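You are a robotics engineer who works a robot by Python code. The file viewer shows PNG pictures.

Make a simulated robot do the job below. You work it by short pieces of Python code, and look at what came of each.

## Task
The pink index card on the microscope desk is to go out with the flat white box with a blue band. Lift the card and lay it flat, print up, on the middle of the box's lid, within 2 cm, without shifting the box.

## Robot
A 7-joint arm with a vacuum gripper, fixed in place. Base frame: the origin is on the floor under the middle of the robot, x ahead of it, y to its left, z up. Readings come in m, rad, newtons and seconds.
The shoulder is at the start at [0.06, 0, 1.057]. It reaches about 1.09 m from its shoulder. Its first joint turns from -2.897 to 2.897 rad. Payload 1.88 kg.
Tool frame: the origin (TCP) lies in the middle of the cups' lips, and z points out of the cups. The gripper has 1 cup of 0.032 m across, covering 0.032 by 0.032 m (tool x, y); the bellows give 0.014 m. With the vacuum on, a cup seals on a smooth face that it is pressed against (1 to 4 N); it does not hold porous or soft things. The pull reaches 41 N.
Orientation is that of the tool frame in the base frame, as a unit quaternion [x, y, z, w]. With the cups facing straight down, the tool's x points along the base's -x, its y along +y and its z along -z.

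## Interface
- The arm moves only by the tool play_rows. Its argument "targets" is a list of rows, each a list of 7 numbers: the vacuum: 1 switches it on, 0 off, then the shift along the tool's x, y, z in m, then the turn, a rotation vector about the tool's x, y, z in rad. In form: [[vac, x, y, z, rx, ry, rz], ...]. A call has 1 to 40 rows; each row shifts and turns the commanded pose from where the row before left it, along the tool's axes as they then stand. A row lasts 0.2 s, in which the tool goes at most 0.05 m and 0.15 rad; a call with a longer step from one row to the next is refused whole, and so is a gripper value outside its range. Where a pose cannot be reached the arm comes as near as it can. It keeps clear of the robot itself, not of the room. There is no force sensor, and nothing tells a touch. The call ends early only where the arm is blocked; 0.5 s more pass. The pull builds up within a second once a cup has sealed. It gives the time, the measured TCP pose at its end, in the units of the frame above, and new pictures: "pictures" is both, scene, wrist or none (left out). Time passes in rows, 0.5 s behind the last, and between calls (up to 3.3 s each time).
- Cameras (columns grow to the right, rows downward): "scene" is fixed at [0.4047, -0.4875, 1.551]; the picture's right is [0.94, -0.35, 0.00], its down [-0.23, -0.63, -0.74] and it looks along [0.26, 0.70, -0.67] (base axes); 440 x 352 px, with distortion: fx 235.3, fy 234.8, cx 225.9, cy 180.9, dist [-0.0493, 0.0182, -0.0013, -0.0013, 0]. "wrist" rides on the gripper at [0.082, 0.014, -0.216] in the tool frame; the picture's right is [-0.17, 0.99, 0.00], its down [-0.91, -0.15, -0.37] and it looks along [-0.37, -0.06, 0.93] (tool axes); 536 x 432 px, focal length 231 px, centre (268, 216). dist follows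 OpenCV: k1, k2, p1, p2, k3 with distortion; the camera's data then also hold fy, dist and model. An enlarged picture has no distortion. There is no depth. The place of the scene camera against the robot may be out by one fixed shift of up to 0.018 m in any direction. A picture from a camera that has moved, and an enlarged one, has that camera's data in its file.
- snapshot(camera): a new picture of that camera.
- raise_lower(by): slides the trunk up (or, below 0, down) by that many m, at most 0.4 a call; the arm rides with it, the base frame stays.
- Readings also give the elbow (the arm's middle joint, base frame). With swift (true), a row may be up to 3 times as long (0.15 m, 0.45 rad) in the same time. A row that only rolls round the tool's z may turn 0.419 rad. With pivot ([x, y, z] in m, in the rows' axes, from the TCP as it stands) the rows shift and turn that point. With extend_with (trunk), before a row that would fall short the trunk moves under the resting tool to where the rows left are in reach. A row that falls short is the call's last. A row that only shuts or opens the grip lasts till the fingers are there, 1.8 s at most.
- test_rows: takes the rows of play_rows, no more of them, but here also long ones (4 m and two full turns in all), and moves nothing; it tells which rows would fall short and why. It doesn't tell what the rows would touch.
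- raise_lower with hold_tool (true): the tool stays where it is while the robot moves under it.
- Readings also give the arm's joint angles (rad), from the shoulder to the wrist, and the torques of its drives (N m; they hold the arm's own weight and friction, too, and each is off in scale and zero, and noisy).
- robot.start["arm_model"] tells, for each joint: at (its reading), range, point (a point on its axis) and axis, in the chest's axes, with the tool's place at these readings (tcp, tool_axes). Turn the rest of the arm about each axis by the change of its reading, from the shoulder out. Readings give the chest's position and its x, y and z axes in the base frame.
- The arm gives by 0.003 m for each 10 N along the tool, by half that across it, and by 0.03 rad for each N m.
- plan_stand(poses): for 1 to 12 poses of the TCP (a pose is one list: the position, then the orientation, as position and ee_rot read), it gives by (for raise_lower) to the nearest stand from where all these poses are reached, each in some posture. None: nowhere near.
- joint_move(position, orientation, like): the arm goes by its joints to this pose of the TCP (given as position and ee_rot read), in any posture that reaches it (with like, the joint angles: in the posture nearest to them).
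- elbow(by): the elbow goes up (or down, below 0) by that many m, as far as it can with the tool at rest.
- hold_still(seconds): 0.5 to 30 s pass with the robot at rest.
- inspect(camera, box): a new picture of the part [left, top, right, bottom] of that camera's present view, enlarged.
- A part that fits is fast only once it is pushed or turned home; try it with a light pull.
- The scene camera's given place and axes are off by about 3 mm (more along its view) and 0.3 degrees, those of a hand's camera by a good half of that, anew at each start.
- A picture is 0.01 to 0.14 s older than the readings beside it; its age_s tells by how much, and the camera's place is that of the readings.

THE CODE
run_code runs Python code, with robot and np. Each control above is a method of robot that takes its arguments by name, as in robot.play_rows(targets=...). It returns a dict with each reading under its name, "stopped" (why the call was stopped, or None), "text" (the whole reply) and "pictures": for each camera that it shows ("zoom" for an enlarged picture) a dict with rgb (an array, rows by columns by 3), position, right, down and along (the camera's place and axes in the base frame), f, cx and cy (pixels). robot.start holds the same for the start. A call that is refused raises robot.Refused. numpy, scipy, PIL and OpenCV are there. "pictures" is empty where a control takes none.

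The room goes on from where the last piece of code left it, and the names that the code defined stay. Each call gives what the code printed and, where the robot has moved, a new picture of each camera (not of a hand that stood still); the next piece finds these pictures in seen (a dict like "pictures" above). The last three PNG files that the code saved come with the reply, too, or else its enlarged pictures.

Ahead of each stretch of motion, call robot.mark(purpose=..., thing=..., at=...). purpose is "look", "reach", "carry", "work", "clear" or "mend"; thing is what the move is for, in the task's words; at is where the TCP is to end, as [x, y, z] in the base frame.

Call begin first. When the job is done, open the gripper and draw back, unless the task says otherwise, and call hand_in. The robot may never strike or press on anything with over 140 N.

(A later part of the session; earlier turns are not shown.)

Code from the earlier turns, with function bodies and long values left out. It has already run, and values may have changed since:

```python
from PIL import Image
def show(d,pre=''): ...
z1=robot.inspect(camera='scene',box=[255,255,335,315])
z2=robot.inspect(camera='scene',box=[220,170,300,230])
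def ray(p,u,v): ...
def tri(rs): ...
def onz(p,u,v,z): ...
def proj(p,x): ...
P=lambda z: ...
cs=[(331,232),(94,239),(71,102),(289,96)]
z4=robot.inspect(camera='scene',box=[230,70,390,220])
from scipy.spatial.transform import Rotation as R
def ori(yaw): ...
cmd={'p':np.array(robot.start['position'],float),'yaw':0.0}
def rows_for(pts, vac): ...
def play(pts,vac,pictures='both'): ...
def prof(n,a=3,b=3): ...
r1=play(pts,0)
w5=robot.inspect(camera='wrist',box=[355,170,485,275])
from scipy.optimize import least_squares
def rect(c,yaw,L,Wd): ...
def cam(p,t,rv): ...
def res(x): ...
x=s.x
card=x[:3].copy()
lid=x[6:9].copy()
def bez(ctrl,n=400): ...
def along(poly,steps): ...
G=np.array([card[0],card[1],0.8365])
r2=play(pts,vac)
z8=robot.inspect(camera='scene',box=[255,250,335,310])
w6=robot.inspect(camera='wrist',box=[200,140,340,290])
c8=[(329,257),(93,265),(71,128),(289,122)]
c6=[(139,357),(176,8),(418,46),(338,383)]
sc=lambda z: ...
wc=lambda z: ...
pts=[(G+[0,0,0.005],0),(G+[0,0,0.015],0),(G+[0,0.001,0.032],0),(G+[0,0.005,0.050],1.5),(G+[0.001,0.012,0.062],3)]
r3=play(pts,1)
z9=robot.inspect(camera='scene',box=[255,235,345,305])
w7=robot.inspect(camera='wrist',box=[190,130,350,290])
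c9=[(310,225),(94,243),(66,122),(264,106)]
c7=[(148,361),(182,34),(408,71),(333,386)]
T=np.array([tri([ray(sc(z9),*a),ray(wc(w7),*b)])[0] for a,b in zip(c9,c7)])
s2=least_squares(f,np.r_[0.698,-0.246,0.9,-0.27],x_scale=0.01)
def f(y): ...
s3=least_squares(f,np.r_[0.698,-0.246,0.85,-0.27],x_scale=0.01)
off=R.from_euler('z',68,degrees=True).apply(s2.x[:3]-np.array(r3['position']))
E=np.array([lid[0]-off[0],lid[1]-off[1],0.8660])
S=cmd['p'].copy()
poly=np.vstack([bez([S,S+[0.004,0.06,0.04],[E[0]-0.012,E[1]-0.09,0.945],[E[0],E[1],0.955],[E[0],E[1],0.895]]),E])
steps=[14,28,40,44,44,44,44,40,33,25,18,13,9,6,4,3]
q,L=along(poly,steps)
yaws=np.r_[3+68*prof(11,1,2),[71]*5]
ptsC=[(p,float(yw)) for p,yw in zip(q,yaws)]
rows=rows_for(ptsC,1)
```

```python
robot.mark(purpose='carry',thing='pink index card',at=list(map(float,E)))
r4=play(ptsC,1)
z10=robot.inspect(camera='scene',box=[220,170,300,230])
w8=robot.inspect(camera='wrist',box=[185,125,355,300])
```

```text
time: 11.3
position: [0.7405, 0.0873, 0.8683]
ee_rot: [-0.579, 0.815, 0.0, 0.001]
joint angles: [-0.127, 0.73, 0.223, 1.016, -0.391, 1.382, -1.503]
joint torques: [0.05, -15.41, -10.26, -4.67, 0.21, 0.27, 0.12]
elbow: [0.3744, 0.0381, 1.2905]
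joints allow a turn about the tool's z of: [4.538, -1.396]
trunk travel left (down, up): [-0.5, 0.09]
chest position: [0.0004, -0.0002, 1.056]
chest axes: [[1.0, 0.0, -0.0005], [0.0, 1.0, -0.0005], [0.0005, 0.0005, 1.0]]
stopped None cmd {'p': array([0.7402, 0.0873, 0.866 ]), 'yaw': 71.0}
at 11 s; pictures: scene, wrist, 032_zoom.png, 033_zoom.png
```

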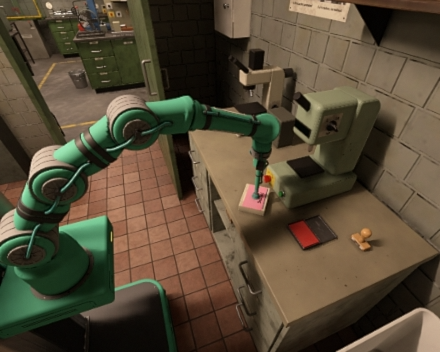

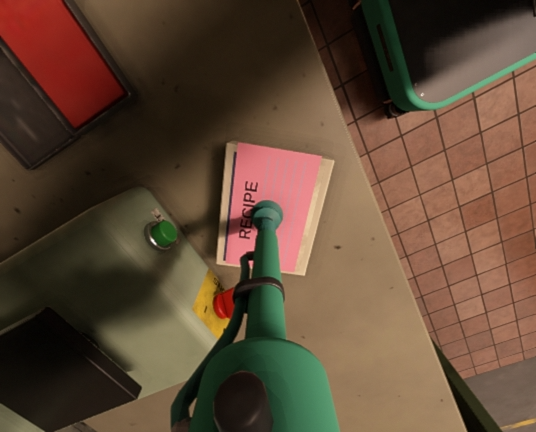

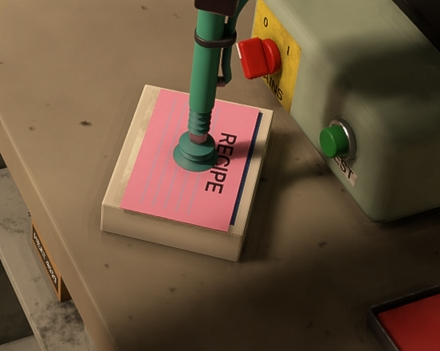

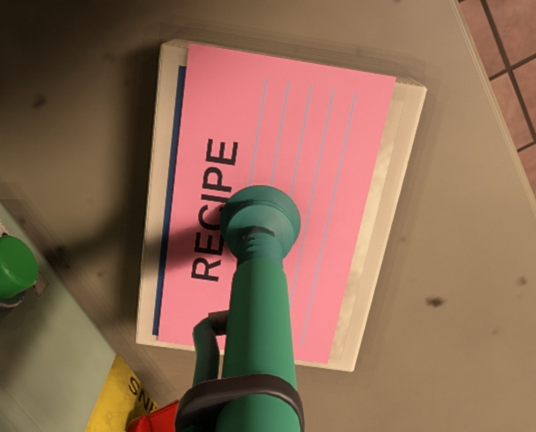

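```python
z11=robot.inspect(camera='scene',box=[232,176,280,220])
w9=robot.inspect(camera='wrist',box=[215,130,345,200])
Image.fromarray(P(z10)['rgb']).crop((80,60,300,280)).resize((880,880),Image.BICUBIC).save('a.png')
Image.fromarray(P(w8)['rgb']).resize((1072,864),Image.BICUBIC).save('b.png')
Image.fromarray(P(w9)['rgb']).resize((1072,864),Image.BICUBIC).save('c.png')
```

```text
at 11 s; pictures: a.png, b.png, c.png
```

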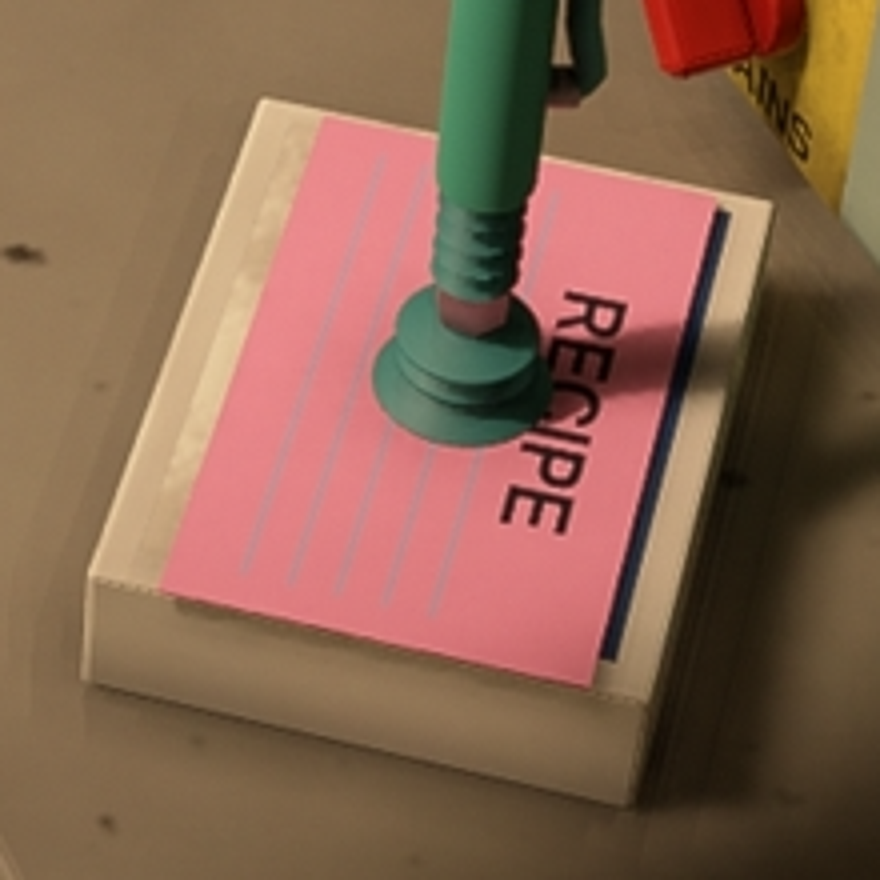

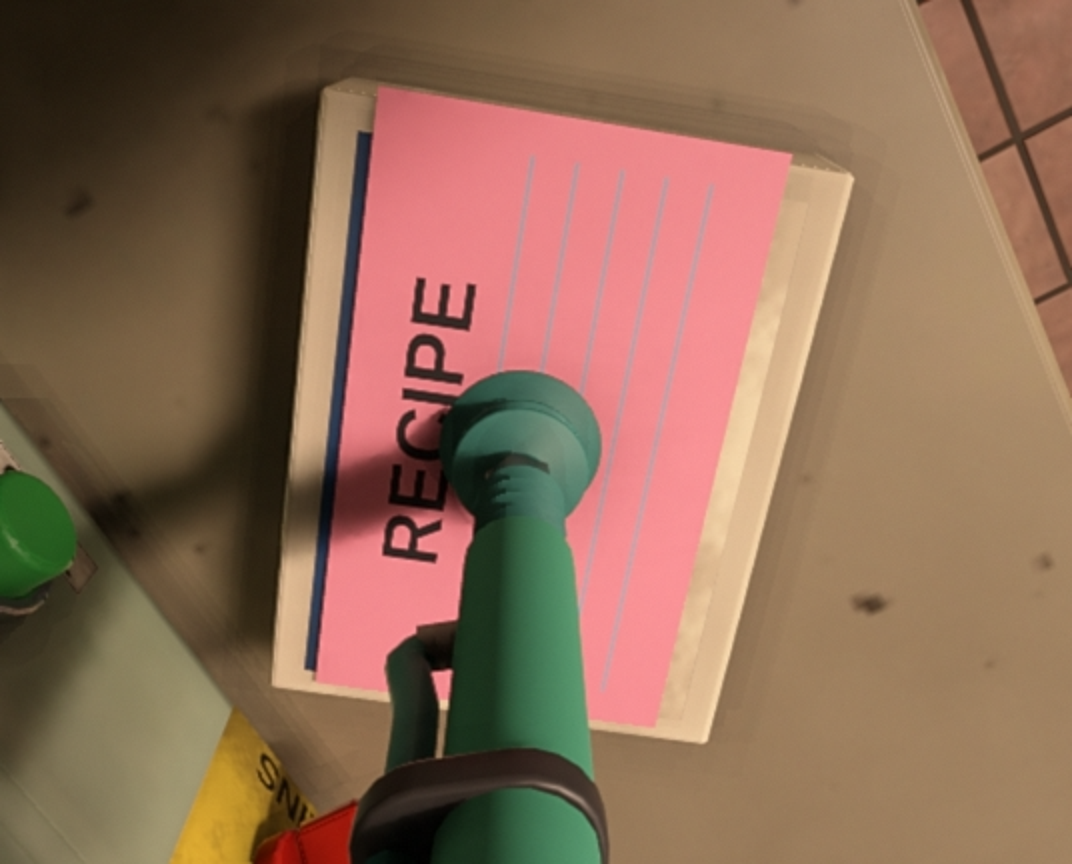

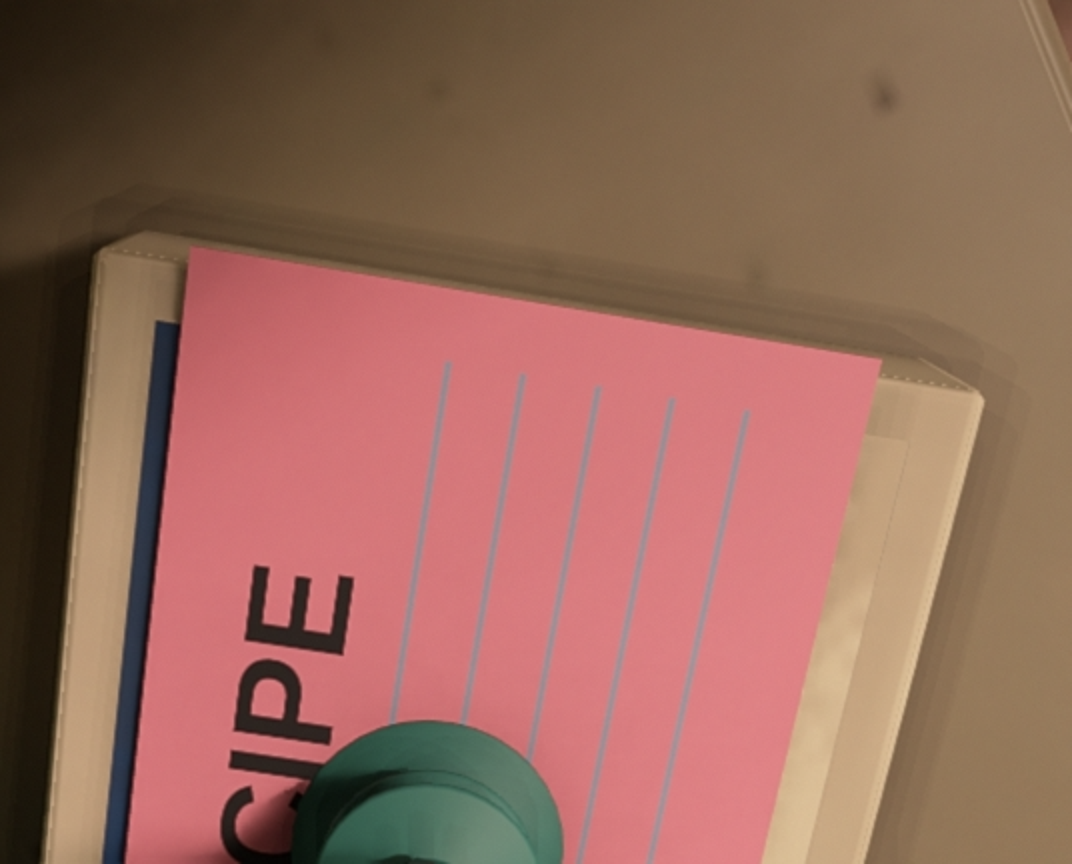

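```python
F=np.array([0.68,0.085,1.0])
robot.mark(purpose='clear',thing='pink index card',at=list(map(float,F)))
poly=np.vstack([E,bez([E+[0,0,0.03],E+[0,0,0.08],[0.71,0.086,0.98],F])])
q,L=along(poly,[4,8,16,28,38,34,22,10]);print(L)
pts=[(E,71.0)]*4+[(p,71.0) for p in q]
r5=play(pts,0)
z12=robot.inspect(camera='scene',box=[220,170,300,230])
u,v=proj(r5['pictures']['wrist'],lid)
w10=robot.inspect(camera='wrist',box=[int(u-65),int(v-55),int(u+65),int(v+55)])
z13=robot.inspect(camera='scene',box=[170,90,440,350])
```

```text
0.15544014123647473
time: 14.6
position: [0.6768, 0.0858, 0.9993]
ee_rot: [-0.579, 0.815, -0.001, 0.002]
joint angles: [-0.136, 0.469, 0.185, 1.178, -0.457, 1.553, -1.557]
joint torques: [-0.29, -21.38, -17.9, -11.13, -0.03, 0.24, 0.01]
elbow: [0.2969, 0.0328, 1.3661]
joints allow a turn about the tool's z of: [4.538, -1.396]
trunk travel left (down, up): [-0.5, 0.09]
chest position: [0.0008, -0.0002, 1.0559]
chest axes: [[1.0, 0.0, -0.0008], [0.0, 1.0, -0.0005], [0.0008, 0.0005, 1.0]]
stopped None cmd {'p': array([0.68 , 0.085, 1.   ]), 'yaw': 71.0}
at 15 s; pictures: scene, wrist, 038_zoom.png, 039_zoom.png, 040_zoom.png
```

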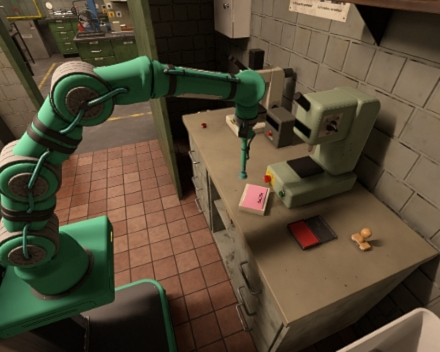

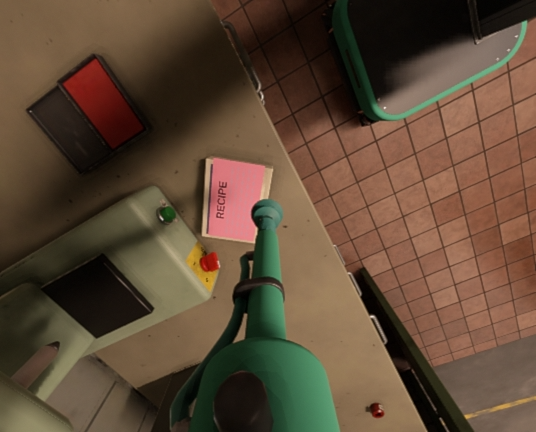

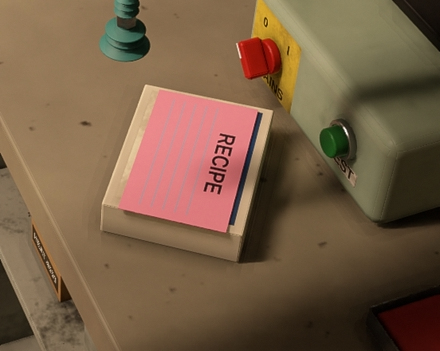

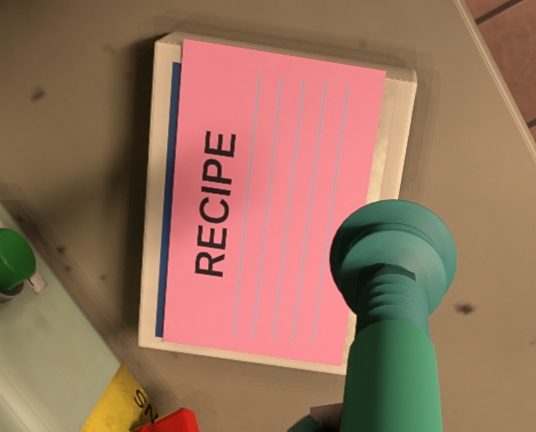

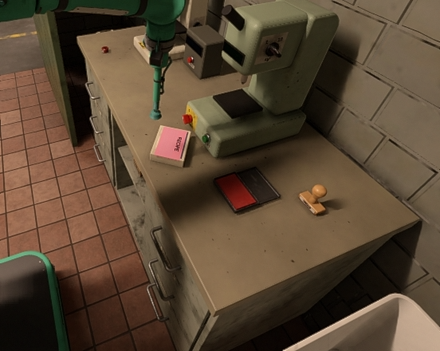

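```python
import cv2
rgb=P(z12)['rgb'].astype(int)
m=((rgb[...,0]-rgb[...,1]>55)&(rgb[...,2]>rgb[...,1]-5)&(rgb[...,0]>130)).astype(np.uint8)
cn=max(cv2.findContours(m,cv2.RETR_EXTERNAL,cv2.CHAIN_APPROX_NONE)[0],key=cv2.contourArea)[:,0]
XY=np.array([onz(sc(z12),u+.5,v+.5,lid[2]+0.001)[:2] for u,v in cn],np.float32)
rc=cv2.minAreaRect(XY*1000);print(rc,lid*1000,np.array(rc[0])-lid[:2]*1000)
a=Image.fromarray(P(z2)['rgb']);b=Image.fromarray(P(z12)['rgb'])
Image.blend(a,b,0.5).crop((80,40,320,280)).resize((840,840),Image.BICUBIC).save('a.png')
```

```text
((738.0794677734375, 86.4918212890625), (126.63155364990234, 75.68035888671875), 52.25503921508789) [739.3518  89.5631 870.5543] [-1.2723 -3.0713]
at 15 s; pictures: a.png
```

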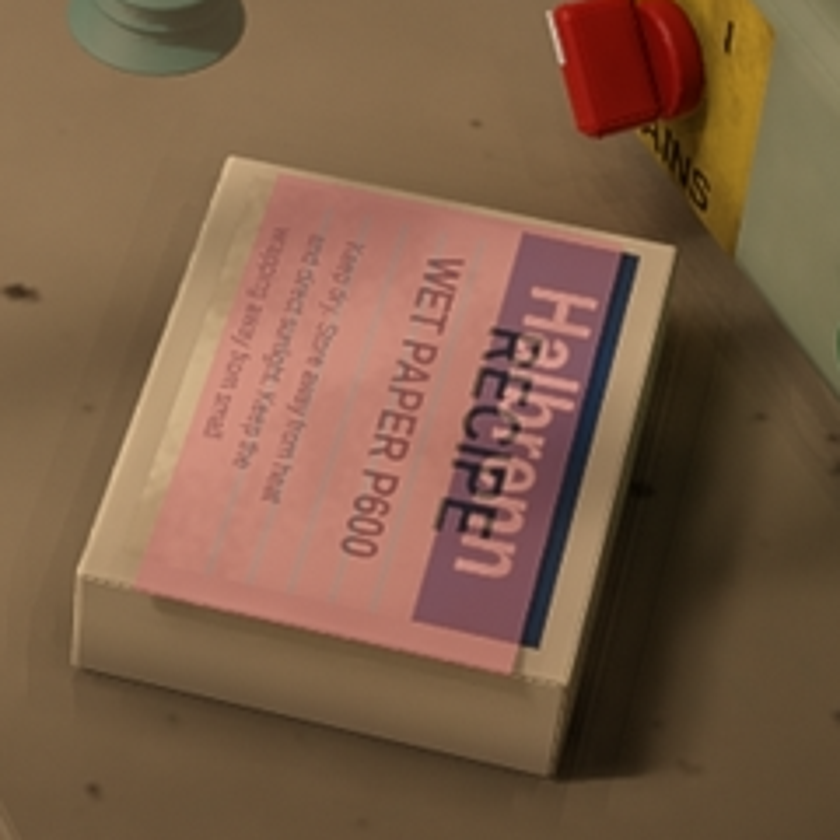

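Request:
hand_in()

```text
Handed in.
```

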